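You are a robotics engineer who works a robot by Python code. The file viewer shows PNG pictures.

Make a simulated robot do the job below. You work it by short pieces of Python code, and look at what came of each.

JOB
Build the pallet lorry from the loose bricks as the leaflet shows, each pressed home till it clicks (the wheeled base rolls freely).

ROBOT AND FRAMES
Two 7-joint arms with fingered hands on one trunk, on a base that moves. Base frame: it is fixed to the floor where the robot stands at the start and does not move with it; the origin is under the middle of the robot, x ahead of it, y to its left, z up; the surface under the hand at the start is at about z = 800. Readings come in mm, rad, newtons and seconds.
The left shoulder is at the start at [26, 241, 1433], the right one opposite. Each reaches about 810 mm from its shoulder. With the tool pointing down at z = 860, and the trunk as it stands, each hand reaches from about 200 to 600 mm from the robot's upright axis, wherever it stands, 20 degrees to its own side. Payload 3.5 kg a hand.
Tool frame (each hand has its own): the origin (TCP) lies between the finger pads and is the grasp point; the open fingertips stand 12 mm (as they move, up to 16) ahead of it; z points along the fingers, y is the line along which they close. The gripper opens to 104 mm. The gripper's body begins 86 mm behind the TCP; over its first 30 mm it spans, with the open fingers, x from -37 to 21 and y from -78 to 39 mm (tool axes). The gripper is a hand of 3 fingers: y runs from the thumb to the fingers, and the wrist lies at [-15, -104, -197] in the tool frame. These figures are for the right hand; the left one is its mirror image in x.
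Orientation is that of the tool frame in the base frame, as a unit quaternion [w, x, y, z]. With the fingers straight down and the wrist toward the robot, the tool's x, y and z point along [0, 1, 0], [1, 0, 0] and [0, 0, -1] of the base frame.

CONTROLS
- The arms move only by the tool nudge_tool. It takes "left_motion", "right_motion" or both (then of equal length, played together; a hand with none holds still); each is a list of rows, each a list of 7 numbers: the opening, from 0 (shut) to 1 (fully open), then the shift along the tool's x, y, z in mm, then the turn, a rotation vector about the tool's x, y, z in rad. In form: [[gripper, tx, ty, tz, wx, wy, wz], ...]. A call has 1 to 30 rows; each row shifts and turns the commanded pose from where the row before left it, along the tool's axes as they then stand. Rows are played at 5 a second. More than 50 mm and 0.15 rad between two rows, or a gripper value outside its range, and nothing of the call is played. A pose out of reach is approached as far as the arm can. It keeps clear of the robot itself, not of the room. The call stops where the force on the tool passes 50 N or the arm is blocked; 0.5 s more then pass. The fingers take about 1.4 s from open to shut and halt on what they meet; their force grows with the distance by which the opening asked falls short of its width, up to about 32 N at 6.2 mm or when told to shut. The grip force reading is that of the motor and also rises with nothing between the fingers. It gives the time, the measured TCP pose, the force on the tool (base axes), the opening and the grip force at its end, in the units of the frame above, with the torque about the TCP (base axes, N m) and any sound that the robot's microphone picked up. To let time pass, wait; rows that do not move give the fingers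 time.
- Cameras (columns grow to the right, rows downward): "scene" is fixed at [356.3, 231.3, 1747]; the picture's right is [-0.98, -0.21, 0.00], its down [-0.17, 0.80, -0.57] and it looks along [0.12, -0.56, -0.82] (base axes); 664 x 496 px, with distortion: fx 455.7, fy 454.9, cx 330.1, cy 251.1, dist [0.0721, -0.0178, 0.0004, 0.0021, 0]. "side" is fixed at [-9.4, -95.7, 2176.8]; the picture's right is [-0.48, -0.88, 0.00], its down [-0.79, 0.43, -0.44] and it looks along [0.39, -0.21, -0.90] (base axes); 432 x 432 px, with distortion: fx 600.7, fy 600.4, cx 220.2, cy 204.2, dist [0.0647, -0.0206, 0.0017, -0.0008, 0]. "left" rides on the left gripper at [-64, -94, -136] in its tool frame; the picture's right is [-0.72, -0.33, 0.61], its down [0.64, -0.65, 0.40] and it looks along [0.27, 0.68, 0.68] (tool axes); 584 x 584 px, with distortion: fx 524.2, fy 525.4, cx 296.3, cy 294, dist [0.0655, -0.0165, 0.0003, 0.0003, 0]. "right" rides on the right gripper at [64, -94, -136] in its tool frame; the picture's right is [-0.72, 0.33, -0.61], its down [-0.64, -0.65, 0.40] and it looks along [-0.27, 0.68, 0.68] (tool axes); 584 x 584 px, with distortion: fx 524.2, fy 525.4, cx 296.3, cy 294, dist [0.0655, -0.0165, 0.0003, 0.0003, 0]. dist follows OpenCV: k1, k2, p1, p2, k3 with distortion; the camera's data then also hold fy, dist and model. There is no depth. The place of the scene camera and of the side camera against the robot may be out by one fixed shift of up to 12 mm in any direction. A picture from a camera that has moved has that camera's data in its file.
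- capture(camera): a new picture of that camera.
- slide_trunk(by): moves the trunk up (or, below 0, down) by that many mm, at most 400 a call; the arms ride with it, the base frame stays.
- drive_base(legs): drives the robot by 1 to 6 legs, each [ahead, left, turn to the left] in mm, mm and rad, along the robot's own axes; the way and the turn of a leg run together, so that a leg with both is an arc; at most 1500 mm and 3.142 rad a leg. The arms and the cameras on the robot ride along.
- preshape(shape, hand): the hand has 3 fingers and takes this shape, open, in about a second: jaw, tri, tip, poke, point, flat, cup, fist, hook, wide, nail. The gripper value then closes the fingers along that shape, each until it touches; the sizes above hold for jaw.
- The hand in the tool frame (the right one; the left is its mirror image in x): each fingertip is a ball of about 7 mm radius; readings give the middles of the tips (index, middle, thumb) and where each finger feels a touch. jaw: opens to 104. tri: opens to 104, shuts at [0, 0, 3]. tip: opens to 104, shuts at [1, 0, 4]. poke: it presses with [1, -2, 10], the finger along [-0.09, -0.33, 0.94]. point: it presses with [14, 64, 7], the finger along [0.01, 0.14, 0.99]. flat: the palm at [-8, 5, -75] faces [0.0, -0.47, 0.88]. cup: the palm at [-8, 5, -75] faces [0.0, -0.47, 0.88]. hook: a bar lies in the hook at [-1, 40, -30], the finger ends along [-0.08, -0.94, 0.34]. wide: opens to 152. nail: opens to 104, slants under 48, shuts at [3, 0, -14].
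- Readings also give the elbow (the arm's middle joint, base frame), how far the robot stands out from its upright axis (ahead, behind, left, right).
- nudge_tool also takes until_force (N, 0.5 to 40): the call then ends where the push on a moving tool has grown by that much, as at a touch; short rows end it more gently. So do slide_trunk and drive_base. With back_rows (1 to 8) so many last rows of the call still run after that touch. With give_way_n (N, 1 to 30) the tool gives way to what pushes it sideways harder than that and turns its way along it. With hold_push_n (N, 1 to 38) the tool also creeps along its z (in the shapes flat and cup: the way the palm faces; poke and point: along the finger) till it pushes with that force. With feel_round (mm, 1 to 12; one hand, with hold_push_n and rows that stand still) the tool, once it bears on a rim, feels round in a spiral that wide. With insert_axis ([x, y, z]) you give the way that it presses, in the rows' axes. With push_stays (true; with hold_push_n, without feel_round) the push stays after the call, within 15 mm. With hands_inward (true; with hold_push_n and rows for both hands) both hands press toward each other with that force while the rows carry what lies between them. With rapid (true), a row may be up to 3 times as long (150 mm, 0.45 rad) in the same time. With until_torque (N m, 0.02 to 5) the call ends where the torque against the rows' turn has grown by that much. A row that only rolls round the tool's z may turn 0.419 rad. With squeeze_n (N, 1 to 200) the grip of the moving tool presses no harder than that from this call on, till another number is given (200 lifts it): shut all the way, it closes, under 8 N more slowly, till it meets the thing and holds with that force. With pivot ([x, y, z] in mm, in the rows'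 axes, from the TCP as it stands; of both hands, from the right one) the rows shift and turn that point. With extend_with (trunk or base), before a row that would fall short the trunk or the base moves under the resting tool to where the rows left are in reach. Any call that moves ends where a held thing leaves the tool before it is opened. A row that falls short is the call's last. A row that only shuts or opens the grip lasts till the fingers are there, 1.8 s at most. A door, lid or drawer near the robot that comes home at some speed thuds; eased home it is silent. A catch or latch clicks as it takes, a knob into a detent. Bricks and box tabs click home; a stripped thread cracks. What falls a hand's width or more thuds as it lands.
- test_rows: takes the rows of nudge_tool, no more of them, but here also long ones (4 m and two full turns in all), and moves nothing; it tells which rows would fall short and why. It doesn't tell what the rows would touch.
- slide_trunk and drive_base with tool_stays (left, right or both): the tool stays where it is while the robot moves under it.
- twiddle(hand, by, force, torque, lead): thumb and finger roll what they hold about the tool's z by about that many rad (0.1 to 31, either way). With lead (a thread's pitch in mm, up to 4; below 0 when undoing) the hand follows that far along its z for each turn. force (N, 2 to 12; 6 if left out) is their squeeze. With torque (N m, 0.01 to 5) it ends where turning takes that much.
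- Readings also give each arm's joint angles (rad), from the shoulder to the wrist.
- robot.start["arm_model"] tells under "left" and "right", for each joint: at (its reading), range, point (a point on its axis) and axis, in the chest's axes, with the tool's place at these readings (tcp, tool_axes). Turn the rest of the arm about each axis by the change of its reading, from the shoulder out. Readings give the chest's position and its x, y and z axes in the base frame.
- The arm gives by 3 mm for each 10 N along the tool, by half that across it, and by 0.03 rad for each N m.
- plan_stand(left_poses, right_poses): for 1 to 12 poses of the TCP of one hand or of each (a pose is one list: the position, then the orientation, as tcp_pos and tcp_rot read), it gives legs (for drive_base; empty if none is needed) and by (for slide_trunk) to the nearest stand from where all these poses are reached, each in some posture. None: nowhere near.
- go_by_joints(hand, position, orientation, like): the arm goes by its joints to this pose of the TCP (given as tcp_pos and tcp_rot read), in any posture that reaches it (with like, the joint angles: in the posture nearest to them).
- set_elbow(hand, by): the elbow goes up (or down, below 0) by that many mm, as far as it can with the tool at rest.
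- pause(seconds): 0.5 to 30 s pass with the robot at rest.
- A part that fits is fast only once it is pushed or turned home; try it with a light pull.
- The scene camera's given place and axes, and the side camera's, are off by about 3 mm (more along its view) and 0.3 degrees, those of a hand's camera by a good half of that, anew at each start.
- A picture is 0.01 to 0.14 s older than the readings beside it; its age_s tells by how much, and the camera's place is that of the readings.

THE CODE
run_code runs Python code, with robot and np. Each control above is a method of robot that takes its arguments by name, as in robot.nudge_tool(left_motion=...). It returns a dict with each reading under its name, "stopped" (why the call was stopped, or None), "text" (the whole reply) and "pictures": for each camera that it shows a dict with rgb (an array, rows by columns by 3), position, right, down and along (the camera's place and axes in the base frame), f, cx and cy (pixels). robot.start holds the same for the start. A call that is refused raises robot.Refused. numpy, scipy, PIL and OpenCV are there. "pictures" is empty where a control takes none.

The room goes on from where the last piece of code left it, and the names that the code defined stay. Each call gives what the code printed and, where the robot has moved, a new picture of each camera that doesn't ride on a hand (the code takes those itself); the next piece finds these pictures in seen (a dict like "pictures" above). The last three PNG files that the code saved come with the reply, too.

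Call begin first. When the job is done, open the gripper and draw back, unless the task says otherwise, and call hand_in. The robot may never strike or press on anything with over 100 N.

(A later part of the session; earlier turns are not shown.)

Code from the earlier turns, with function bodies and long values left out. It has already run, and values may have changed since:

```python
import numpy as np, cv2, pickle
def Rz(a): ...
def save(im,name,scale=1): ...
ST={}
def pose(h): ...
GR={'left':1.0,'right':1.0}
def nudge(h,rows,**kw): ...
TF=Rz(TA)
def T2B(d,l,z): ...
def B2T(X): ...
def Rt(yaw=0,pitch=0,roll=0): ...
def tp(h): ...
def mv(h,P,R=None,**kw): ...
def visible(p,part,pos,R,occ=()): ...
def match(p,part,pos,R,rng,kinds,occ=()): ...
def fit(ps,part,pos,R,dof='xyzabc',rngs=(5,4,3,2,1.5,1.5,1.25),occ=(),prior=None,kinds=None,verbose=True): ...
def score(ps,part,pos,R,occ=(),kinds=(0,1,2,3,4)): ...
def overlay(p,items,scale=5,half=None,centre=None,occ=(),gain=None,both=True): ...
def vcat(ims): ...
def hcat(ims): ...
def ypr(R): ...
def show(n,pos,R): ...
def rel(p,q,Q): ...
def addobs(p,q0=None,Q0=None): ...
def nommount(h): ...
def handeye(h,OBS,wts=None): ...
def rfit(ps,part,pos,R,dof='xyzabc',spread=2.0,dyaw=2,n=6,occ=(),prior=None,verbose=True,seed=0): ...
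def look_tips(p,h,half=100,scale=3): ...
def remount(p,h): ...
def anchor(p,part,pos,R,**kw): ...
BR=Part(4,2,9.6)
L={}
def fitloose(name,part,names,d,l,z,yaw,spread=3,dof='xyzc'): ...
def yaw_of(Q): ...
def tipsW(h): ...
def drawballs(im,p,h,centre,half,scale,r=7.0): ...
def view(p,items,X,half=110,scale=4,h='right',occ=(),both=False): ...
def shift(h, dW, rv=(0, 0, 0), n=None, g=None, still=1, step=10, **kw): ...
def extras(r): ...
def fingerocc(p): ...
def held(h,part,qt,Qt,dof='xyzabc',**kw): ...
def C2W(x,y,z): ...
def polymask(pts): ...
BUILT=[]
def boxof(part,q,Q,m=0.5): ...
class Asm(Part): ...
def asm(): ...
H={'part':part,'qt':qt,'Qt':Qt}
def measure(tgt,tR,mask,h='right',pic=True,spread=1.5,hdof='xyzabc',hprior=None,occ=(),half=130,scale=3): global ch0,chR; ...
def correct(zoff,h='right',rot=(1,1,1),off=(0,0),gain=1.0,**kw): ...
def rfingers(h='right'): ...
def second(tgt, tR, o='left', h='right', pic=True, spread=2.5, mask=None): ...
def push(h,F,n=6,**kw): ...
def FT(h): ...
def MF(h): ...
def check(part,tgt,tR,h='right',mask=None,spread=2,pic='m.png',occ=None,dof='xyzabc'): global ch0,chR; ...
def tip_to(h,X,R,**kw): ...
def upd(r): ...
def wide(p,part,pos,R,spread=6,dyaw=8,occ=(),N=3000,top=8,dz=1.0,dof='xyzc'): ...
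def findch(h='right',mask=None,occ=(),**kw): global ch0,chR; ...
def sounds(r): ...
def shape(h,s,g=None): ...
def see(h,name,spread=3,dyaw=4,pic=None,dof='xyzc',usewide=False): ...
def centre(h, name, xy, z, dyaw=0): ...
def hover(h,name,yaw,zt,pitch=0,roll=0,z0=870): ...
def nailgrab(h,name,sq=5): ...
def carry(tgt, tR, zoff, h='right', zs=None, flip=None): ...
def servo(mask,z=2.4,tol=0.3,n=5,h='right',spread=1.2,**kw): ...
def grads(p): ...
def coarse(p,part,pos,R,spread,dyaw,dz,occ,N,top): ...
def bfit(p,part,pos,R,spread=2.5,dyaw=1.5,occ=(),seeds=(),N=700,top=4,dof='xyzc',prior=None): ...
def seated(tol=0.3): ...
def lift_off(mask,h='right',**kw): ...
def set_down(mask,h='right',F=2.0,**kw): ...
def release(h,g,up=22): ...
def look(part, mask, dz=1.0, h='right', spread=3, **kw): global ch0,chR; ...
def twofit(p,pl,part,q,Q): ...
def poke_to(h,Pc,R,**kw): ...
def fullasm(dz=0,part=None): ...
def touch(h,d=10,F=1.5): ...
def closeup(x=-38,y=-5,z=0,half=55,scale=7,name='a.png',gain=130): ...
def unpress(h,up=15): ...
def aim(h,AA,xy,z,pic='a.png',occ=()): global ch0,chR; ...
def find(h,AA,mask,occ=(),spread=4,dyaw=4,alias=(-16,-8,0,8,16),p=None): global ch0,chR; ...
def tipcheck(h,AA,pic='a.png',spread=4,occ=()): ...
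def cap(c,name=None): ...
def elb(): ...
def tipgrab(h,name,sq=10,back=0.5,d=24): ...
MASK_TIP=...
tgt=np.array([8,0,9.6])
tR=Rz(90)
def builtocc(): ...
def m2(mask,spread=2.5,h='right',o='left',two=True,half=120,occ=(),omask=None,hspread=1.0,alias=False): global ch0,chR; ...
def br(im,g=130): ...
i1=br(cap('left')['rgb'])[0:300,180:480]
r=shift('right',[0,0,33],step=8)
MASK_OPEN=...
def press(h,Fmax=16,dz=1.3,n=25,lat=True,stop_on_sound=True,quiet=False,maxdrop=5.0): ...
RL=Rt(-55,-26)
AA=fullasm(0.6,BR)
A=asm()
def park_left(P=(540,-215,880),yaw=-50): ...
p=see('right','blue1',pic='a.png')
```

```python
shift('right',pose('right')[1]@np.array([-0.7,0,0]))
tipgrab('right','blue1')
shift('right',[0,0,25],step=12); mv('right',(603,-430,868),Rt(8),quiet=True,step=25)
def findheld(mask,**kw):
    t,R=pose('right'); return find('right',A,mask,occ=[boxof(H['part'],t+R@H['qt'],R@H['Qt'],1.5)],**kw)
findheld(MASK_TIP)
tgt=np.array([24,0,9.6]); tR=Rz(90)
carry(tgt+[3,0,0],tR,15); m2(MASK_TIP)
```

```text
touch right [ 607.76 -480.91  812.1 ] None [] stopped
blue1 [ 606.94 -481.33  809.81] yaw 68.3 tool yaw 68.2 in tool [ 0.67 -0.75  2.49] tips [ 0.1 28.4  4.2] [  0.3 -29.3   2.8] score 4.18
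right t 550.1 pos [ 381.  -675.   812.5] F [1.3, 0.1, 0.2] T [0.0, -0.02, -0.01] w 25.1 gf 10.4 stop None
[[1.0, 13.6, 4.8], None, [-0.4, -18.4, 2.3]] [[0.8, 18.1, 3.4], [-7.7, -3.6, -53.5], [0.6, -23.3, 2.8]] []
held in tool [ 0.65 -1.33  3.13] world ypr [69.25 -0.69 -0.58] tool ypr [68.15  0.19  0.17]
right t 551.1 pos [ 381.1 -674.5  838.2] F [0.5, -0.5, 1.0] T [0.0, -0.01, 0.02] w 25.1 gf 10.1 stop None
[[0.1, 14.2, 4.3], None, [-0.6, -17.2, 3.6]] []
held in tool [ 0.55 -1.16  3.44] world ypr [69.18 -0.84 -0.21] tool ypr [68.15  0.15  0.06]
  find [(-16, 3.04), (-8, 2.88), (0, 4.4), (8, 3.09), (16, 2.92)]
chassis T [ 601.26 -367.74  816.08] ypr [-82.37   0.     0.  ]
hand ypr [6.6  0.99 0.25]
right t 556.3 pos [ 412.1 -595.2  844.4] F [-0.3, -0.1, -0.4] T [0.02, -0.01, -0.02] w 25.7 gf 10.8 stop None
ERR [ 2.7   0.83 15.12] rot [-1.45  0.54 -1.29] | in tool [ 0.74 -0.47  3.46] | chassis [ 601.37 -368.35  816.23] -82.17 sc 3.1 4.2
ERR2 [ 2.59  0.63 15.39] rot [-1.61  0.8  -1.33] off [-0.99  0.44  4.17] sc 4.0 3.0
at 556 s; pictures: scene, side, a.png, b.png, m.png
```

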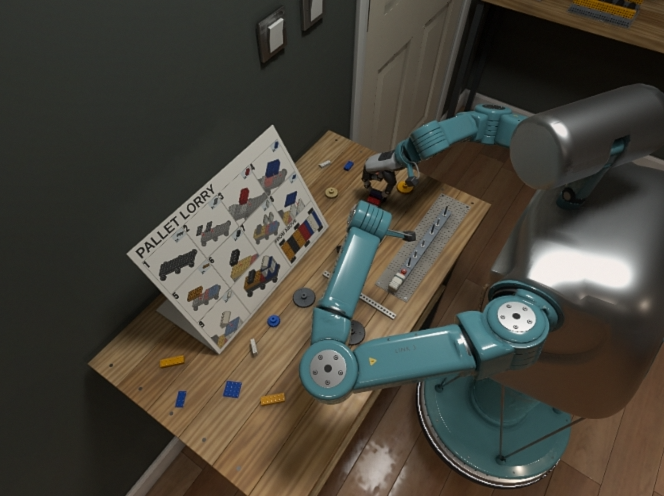

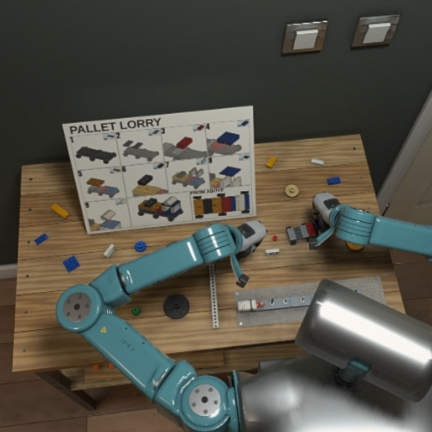

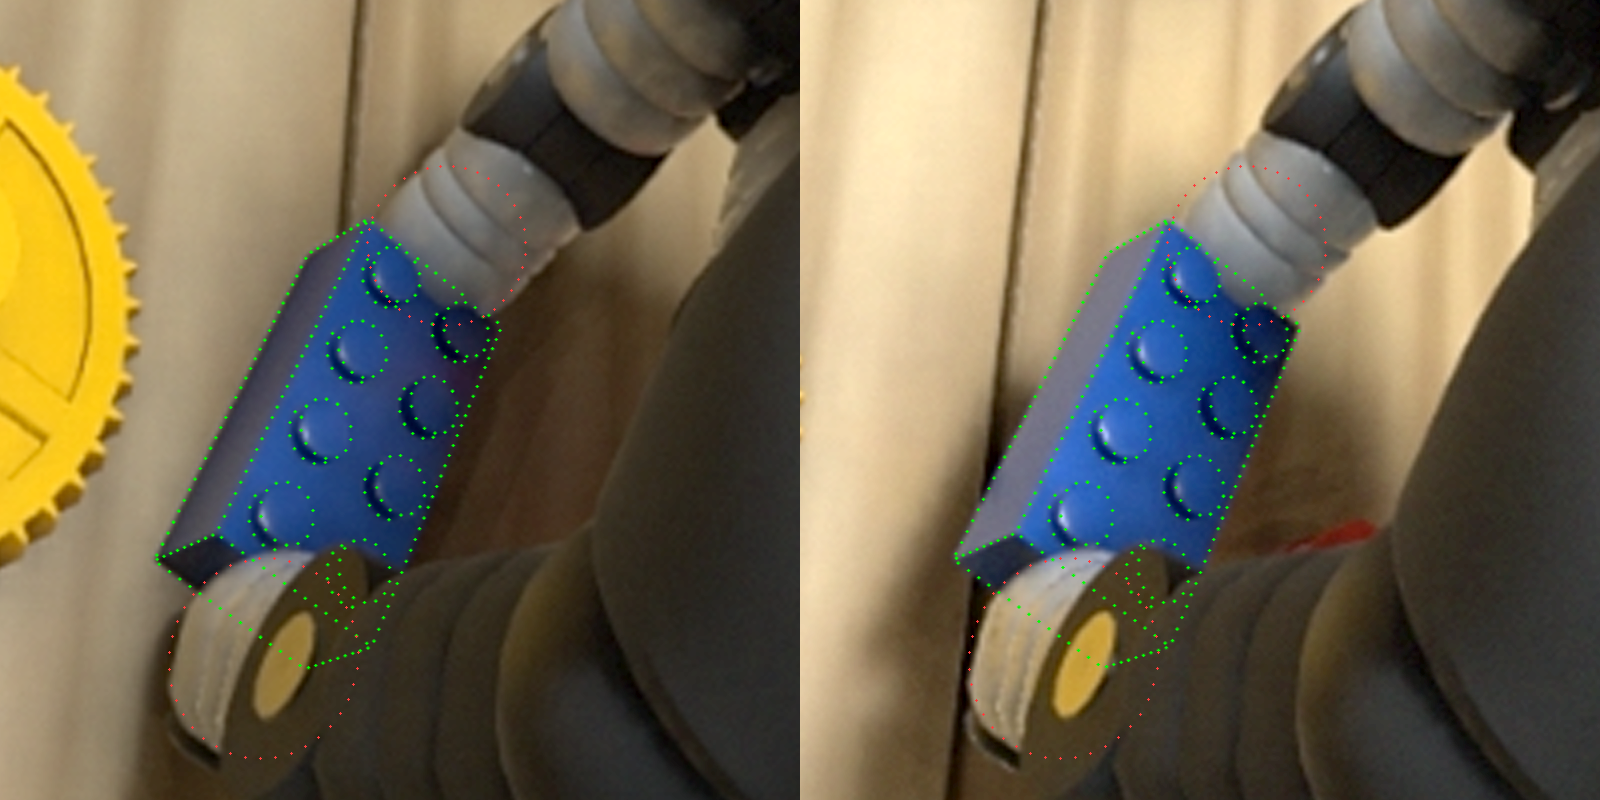

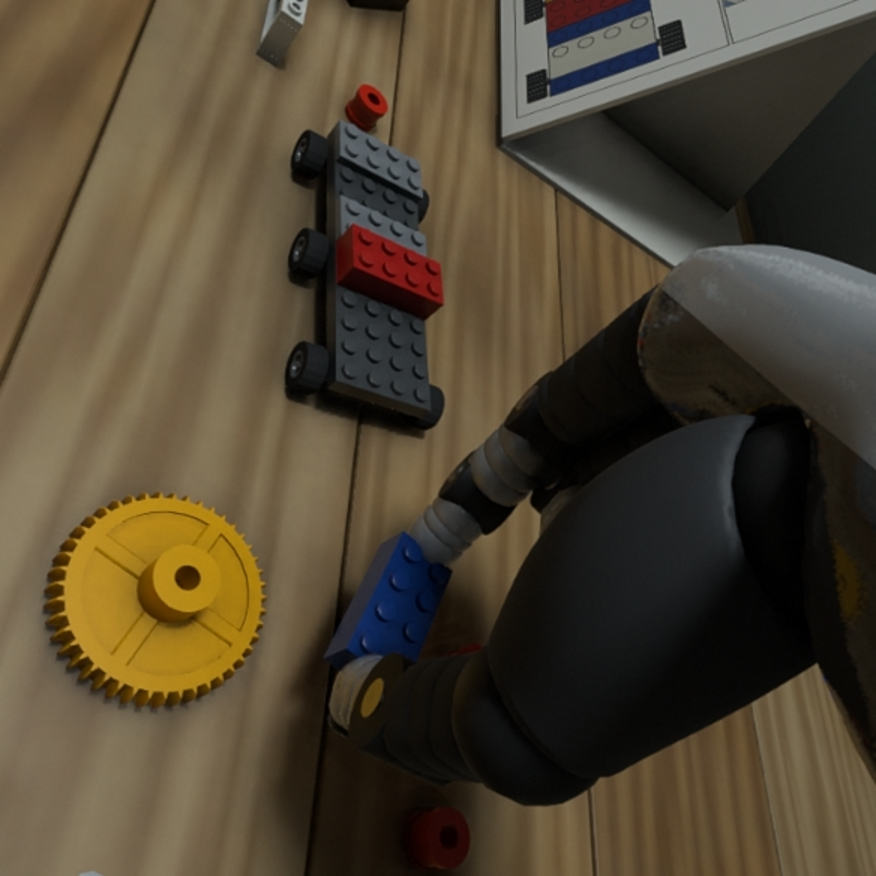

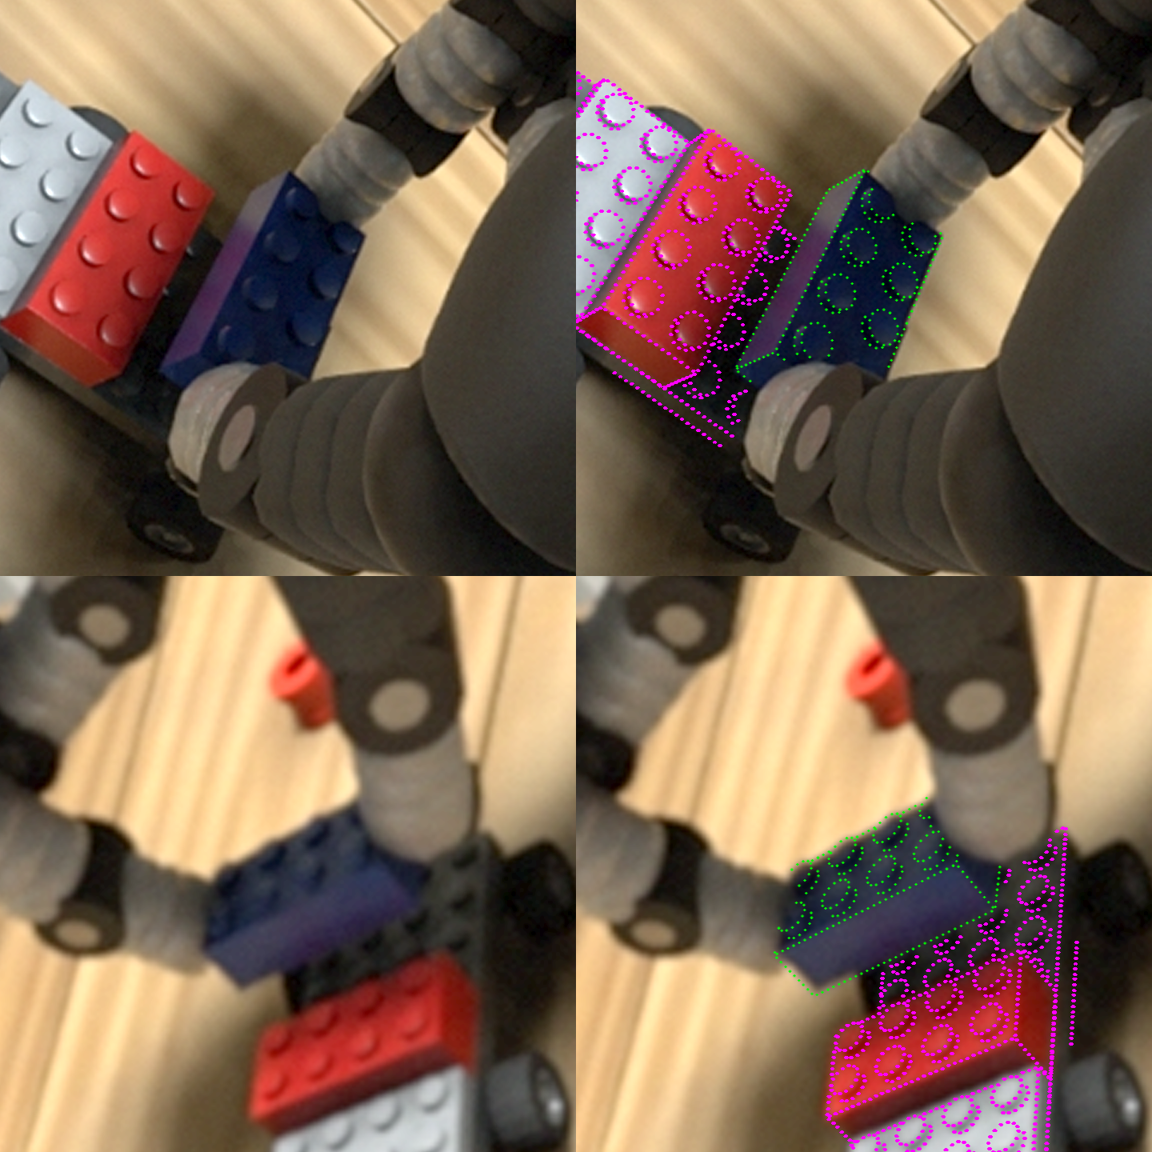

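```python
def rotsel(th=(0.8,0.8,0.4)): return tuple(1 if abs(v)>t else 0 for v,t in zip(H['rv'],th))
def place_beside(mask,clear=1.6,**kw):
    correct(4.0,off=(clear,0)); m2(mask,**kw)
    for i in range(4):
        correct(2.6,off=(-0.25,0),rot=rotsel((0.8,1.2,0.8))); m2(mask,**kw)
        if abs(H['e'][1])<0.5 and H['e'][0]<0.5: break
    H['rv'][:]=0; H['e'][0]=max(H['e'][0],0)+0.2
    set_down(mask,F=3,**kw); print('seated',seated(0.35))
place_beside(MASK_TIP)
```

```text
ERR [ 0.57 -0.61  3.96] rot [-0.18 -0.45 -0.32] | in tool [ 0.97 -0.81  2.93] | chassis [ 600.69 -369.58  816.29] -82.27 sc 2.3 4.5
ERR2 [ 0.66 -0.5   3.82] rot [-0.34  0.32 -0.3 ] off [0.14 1.22 4.08] sc 4.2 2.8
ERR [-0.35 -0.84  2.93] rot [ 0.91 -0.36 -0.87] | in tool [ 1.4  -1.6   2.64] | chassis [ 600.94 -368.    817.  ] -82.24 sc 2.1 4.4
ERR2 [-0.2  -0.59  2.58] rot [ 0.45 -0.77 -1.  ] off [-0.51  0.35  3.14] sc 4.2 3.1
ERR [ 0.15 -0.66  2.54] rot [ 1.24 -1.13  0.69] | in tool [ 1.21 -1.41  3.01] | chassis [ 600.88 -367.85  816.91] -82.12 sc 2.1 4.4
ERR2 [ 0.24 -0.52  2.34] rot [ 1.07 -1.1   0.63] off [-0.37  0.03  3.14] sc 4.3 3.1
ERR [-0.14 -0.18  2.62] rot [-0.07 -0.94  0.35] | in tool [ 1.41 -1.68  2.58] | chassis [ 600.91 -367.39  815.78] -82.13 sc 2.1 4.4
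ERR2 [0.02 0.07 2.28] rot [-0.3  -1.22  0.22] off [-0.14  0.04  4.26] sc 4.3 3.0
down [0.29 0.15 1.24] []
down [ 0.09 -0.11  1.75] []
down [ 0.42 -0.14  2.18] []
down [-0.    0.48  3.71] []
ERR [0.3  0.57 0.74] rot [-0.12 -0.06 -0.08] | in tool [ 0.83 -0.94  1.99] | chassis [ 600.97 -368.29  816.36] -81.49 sc 2.2 4.4
ERR2 [-0.08  0.05  1.52] rot [-0.75  0.4  -0.19] off [0.17 0.89 3.55] sc 4.1 2.9
seated True
at 563 s; pictures: scene, side, m.png
```

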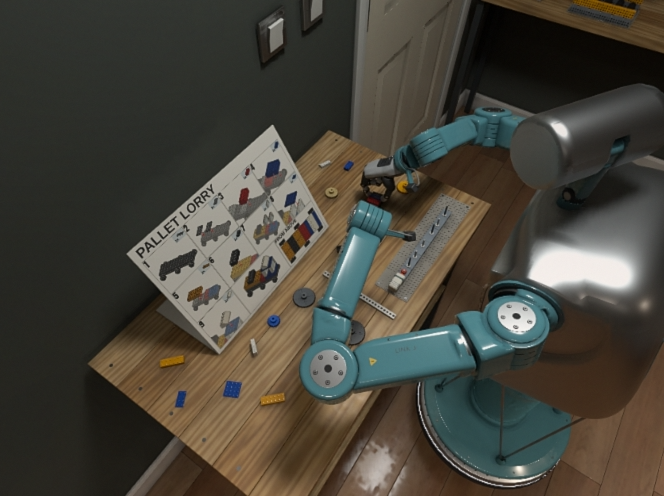

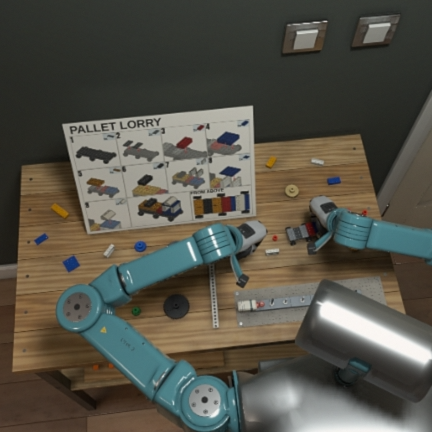

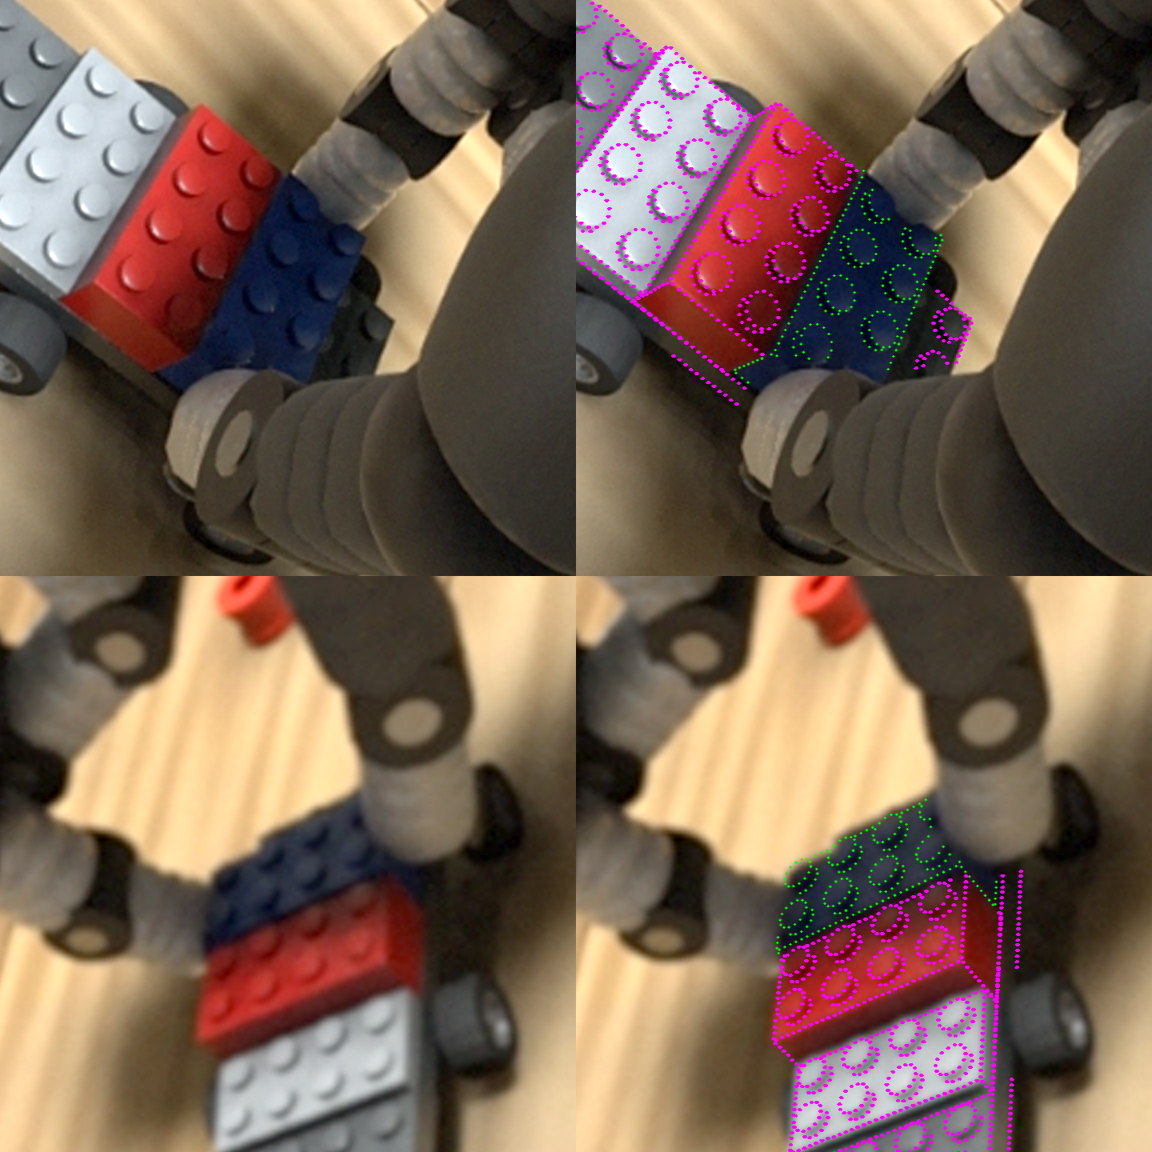

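```python
r=shift('right',[0,0,-0.8],n=2,still=3); print(MF('right'),sounds(r))
release('right',0.45,up=26); shift('right',TF@np.array([0,-25,5]))
look(BR,MASK_OPEN)
def away_right(P=(570,-510,890),yaw=30): mv('right',P,Rt(yaw),quiet=True)
def go_poke(part,xy=None,dz=1.3,RL=Rt(-55,-26),top=None):
    xy=tgt[:2] if xy is None else xy; top=tgt[2] if top is None else top
    poke_to('left',(xy[0],xy[1],top+40),RL,quiet=True); poke_to('left',(xy[0],xy[1],top+19),RL,step=10,quiet=True); elb()
    aim('left',fullasm(dz,part),(xy[0]-0.3,xy[1]),top+13.5,pic='b.png')
if np.abs(H['e'][:2]).max()<0.45 and H['e'][2]<1.7:
    away_right(); go_poke(BR); touch('left'); print(press('left',38,2.4)); closeup(24,-5,5)
```

```text
[-0.19  0.42  4.19] []
eased [-0.   -0.12  3.09]
[] None
[]
ERR [0.2  0.53 0.54] rot [0.16 0.11 0.18] | in tool [26.31  2.94 32.3 ] | chassis [ 600.97 -367.37  817.06] -81.58 sc 4.5 4.4
ERR2 [0.04 0.15 1.28] rot [0.03 0.58 0.18] off [-0.3   0.52  3.35] sc 4.2 4.1
elbows [437.85  33.63 934.7 ] [ 361.62 -799.32  979.6 ]
  find [(-16, 2.43), (-8, 2.41), (0, 3.42), (8, 2.46), (16, 2.37)]
chassis T [ 601.81 -366.61  818.07] ypr [-81.69   0.     0.  ]
left tip in chassis [24.62 -0.07 26.6 ] reading [25.2  -1.23 27.05]
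touch left [ 604.8 -388.7  837.3] [[-0.9, -0.6, 8.7], None, None] [] stopped
  [ 605.86 -388.91  836.5 ] [-2.07 -0.13  3.37] tip [ 605.26 -391.43  834.14] [] 
  [ 606.14 -388.8   836.6 ] [-0.76 -0.49  6.46] tip [ 605.56 -391.33  834.25] [] 
  [ 606.74 -389.74  835.7 ] [-1.51 -0.09  9.43] tip [ 606.16 -392.27  833.35] [] 
  [ 607.07 -390.04  835.7 ] [-0.95 -0.19 12.06] tip [ 606.49 -392.57  833.35] [] 
  [ 606.83 -390.24  835.5 ] [-0.79 -0.03 14.84] tip [ 606.25 -392.78  833.16] [] 
  [ 605.07 -390.42  834.6 ] [-0.74  0.28 17.67] tip [ 604.51 -392.97  832.26] [] 
  [ 604.94 -390.91  834.4 ] [-0.37  0.19 21.8 ] tip [ 604.38 -393.46  832.07] [] 
  [ 604.9  -389.74  833.3 ] [-1.08 -0.32 25.35] tip [ 604.34 -392.3   830.98] [] 
  [ 604.55 -390.2   833.5 ] [-0.55 -0.04 27.91] tip [ 604.7  -393.99  830.47] [] 
  [ 605.12 -389.75  833.3 ] [ 0.25 -0.04 30.78] tip [ 605.35 -392.76  831.42] [] 
  [ 604.64 -390.16  833.1 ] [-1.18 -0.15 34.63] tip [ 604.75 -393.71  832.01] [] 
  [ 604.16 -390.58  834.3 ] [-0.17 -0.   38.77] tip [ 603.75 -392.98  831.95] [] 
[]
at 592 s; pictures: scene, side, m.png, b.png, a.png
```

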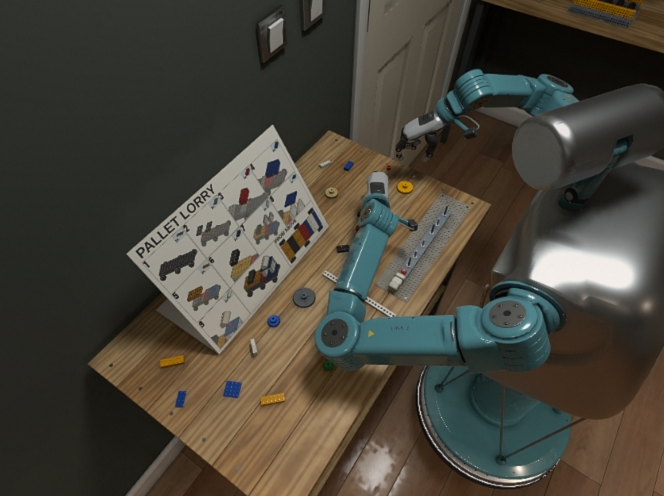

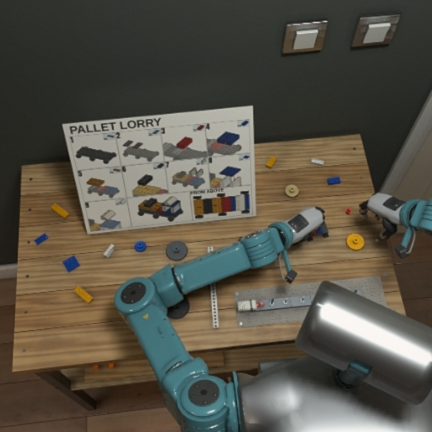

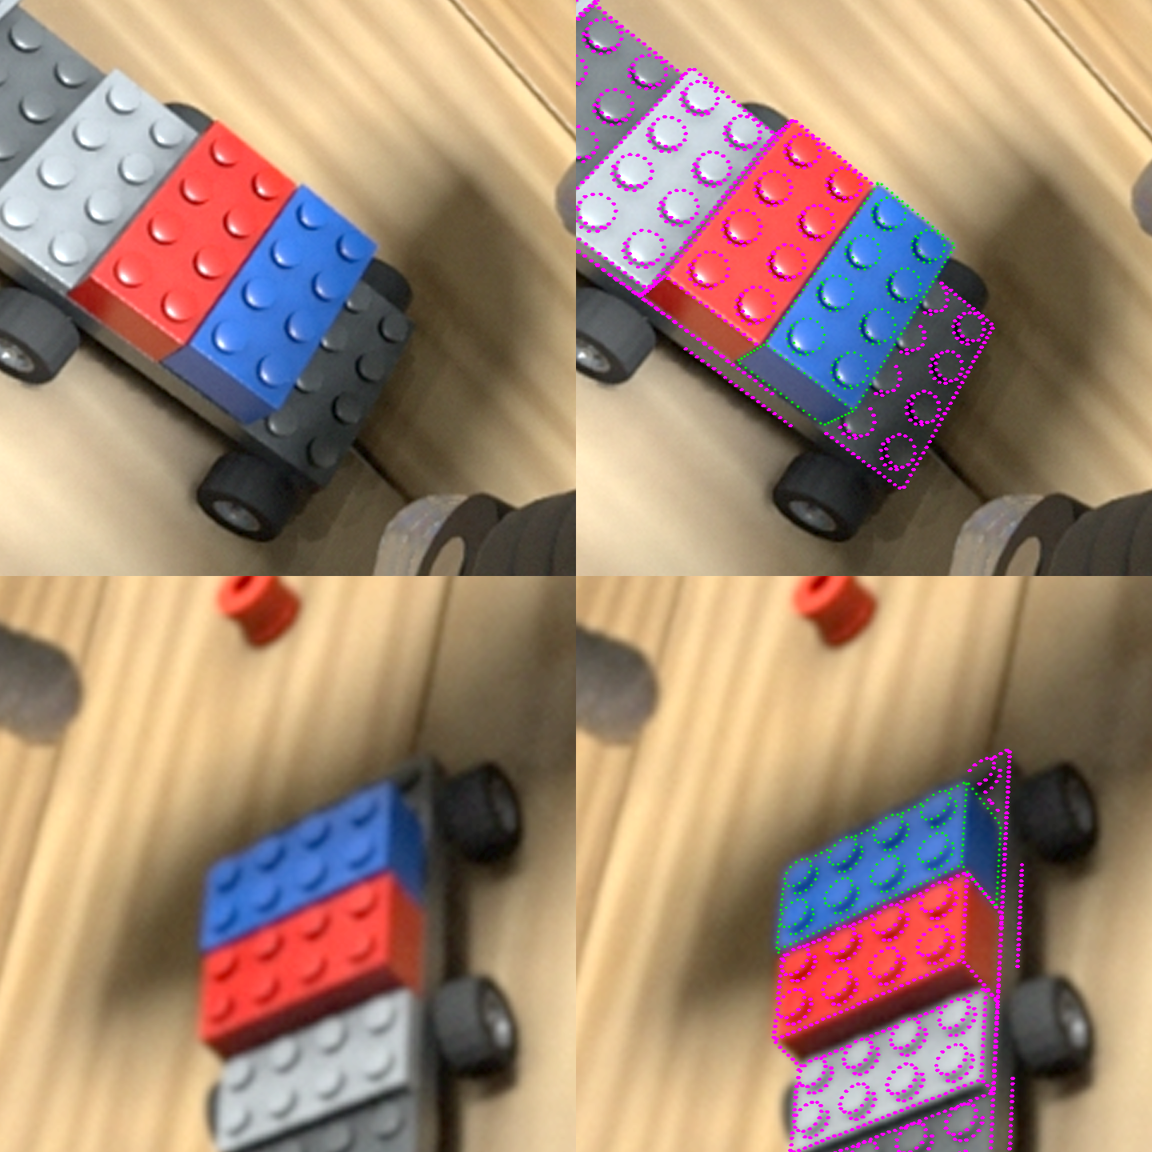

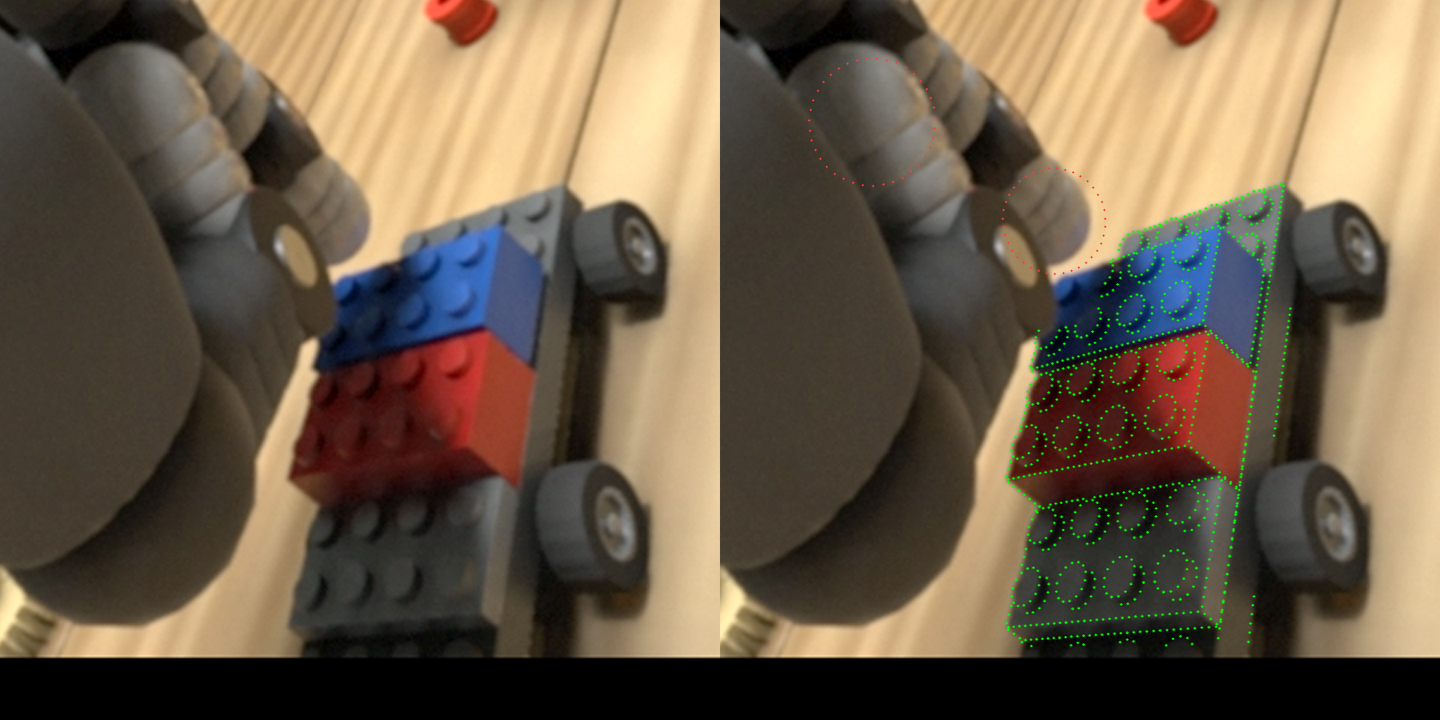

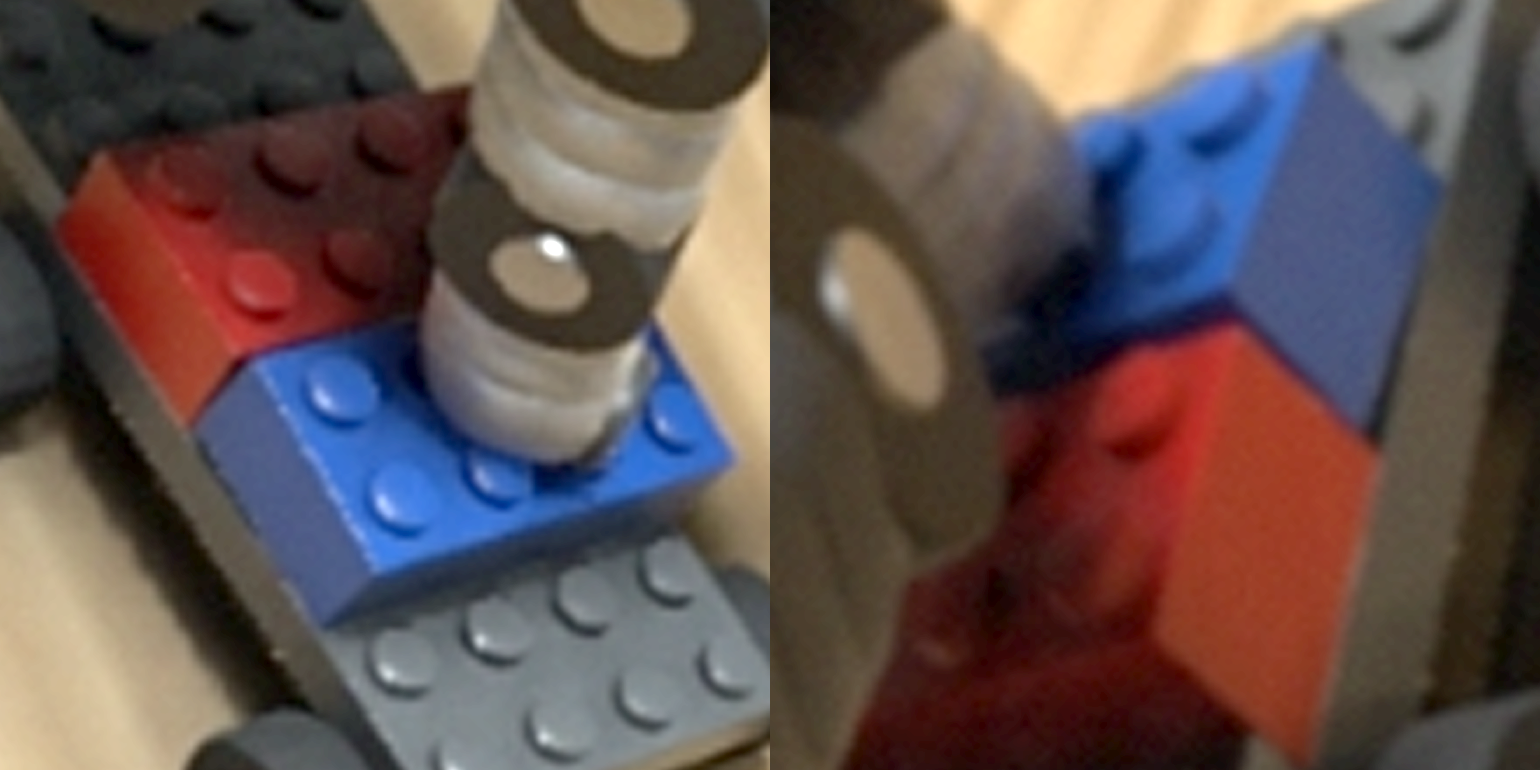

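```python
unpress('left',up=7)
aim('left',fullasm(0.5,BR),(20.8,-0.5),22,pic='b.png')
touch('left'); print(press('left',38,2.4)); closeup(24,-5,5)
```

```text
off left [ 606.47 -388.02  842.4 ] []
  find [(-16, 2.06), (-8, 2.92), (0, 2.22), (8, 2.14), (16, 2.13)]
chassis T [ 601.21 -357.38  817.49] ypr [-81.17   0.     0.  ]
left tip in chassis [32.98 -0.6  22.18] reading [32.72 -1.51 22.32]
touch left [ 602.55 -375.25  836.3 ] [[-2.1, -2.8, 8.1], None, None] [] stopped
  [ 604.47 -375.98  835.5 ] [-0.19  0.34  3.02] tip [ 603.55 -378.72  833.14] [] 
  [ 604.08 -376.35  835.2 ] [-0.22  0.25  6.89] tip [ 603.17 -379.1   832.84] [] 
  [ 604.84 -375.29  836.3 ] [ 1.3   0.17 10.36] tip [ 603.93 -378.05  833.95] [] 
  [ 603.66 -376.63  835.5 ] [-0.4  -0.05 14.02] tip [ 603.05 -379.99  834.5 ] [] 
  [ 604.53 -376.39  835.4 ] [ 0.85  0.03 17.2 ] tip [ 604.18 -379.43  832.66] [] 
  [ 601.95 -377.22  833.9 ] [-1.33 -0.06 19.54] tip [ 602.35 -381.54  831.59] [] 
  [ 604.02 -378.32  833.5 ] [-0.84 -0.08 22.78] tip [ 603.4  -380.78  830.31] [] 
  [ 603.81 -378.08  833.4 ] [ 2.38  0.54 26.37] tip [ 603.21 -380.54  830.21] [] 
  [ 601.98 -379.15  832.  ] [-2.55 -0.47 28.1 ] tip [ 604.15 -385.39  830.86] [] 
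  [ 601.69 -379.49  832.3 ] [-2.54 -0.23 30.14] tip [ 603.77 -384.52  830.87] [] 
  [ 601.89 -379.19  832.2 ] [-1.74 -0.18 33.39] tip [ 603.07 -385.39  830.36] ['heard: click'] 
['heard: click']
at 624 s; pictures: scene, side, b.png, a.png
```

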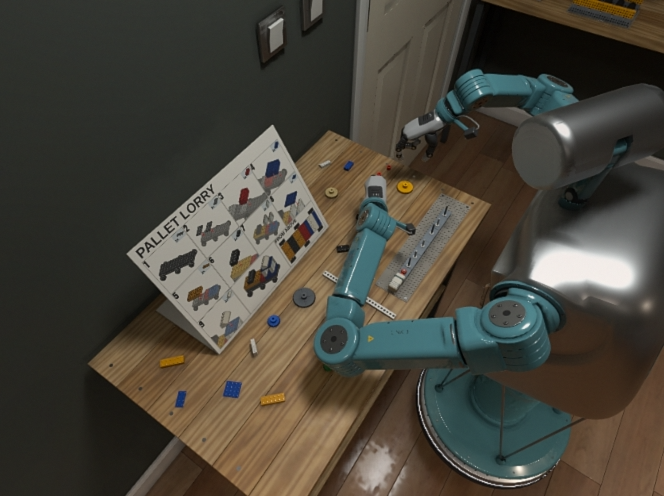

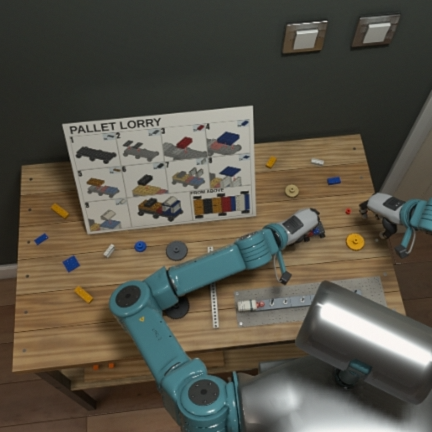

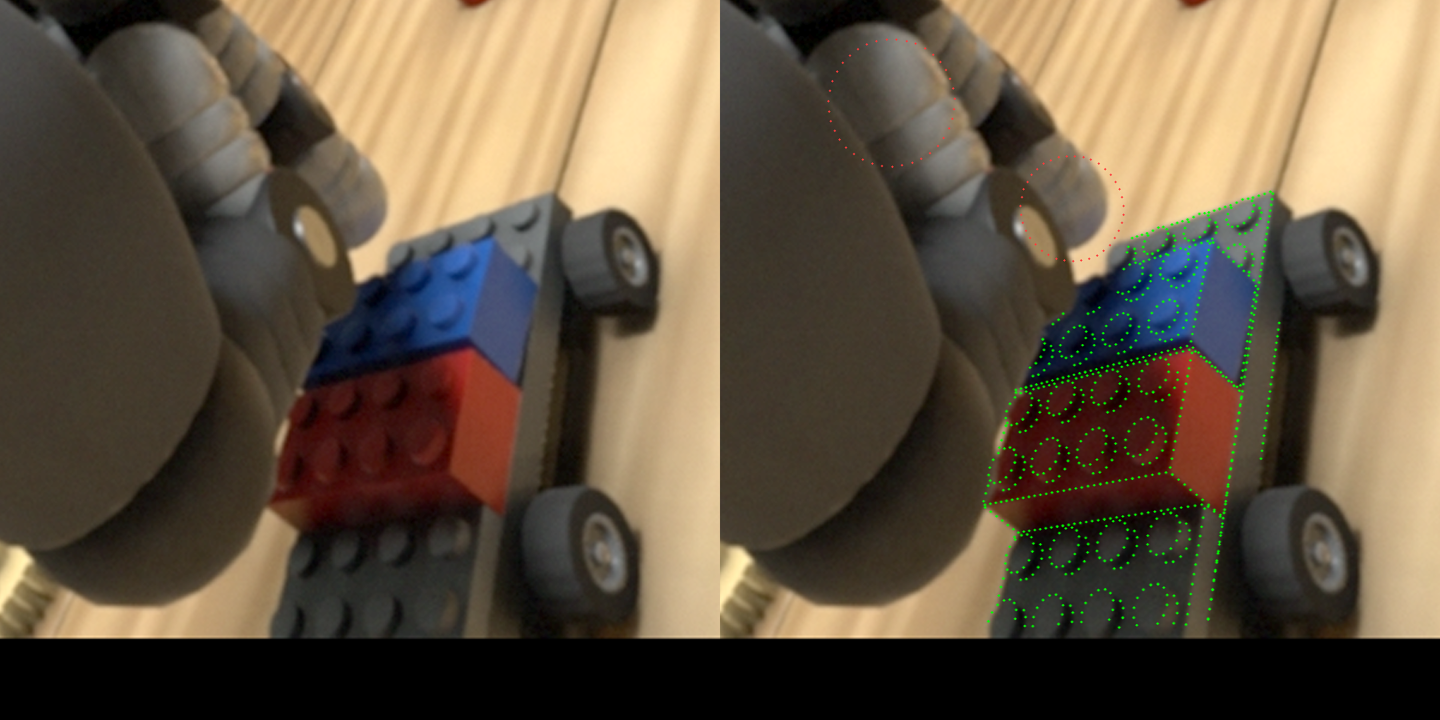

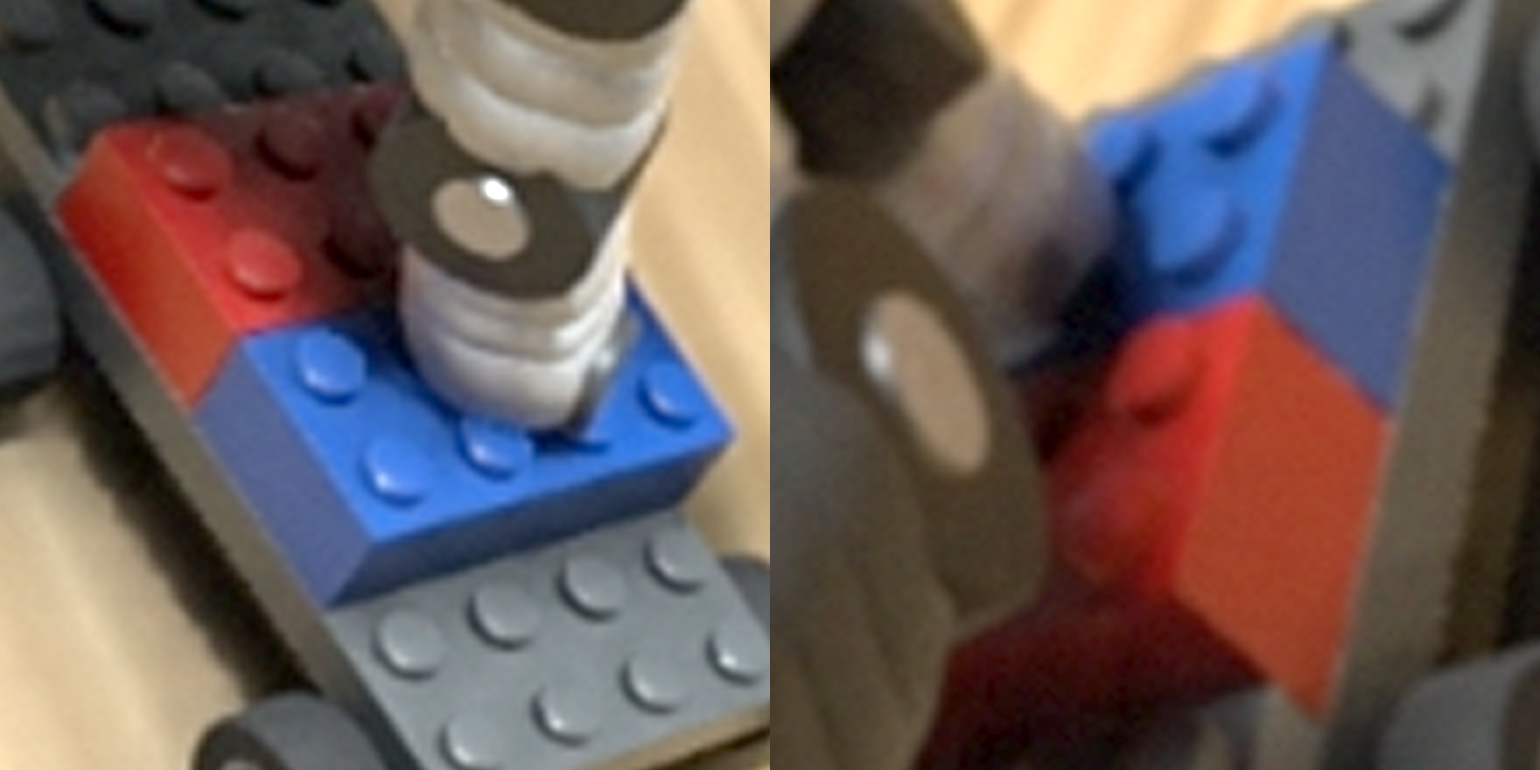

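```python
BUILT.append(('blue1',BR,tgt.copy(),tR.copy())); A=asm()
unpress('left',up=20); park_left()
shape('right','tip',0.43)
hover('right','blue2',93.8,845); elb(); see('right','blue2')
centre('right','blue2',(-0.8,-0.7),18); p=see('right','blue2',pic='a.png'); save(br(p['rgb']),'b.png',1.2)
```

```text
off left [ 602.93 -376.71  854.4 ] []
right t 640.4 pos [ 507.6 -710.2  844.7] F [0.2, -0.5, -0.5] T [0.03, 0.03, 0.01] w 44.5 gf 0.0 stop None
   err [-0.29 -2.21 -0.3 ] [-0.05 -0.34 -0.02]
elbows [ 390.53  130.53 1016.1 ] [ 482.8  -608.49 1014.7 ]
blue2 [ 737.81 -463.21  809.28] yaw 93.8 tool yaw 93.8 in tool [ 0.54  2.55 35.42] tips [ 0.1 29.5  3.9] [  0.5 -29.4   3.4] score 4.89
blue2 [ 738.11 -461.56  808.66] yaw 93.8 tool yaw 93.8 in tool [-0.48 -1.44 17.64] tips [ 0.1 29.5  3.9] [  0.5 -29.4   3.4] score 4.66
at 641 s; pictures: scene, side, a.png, b.png
```

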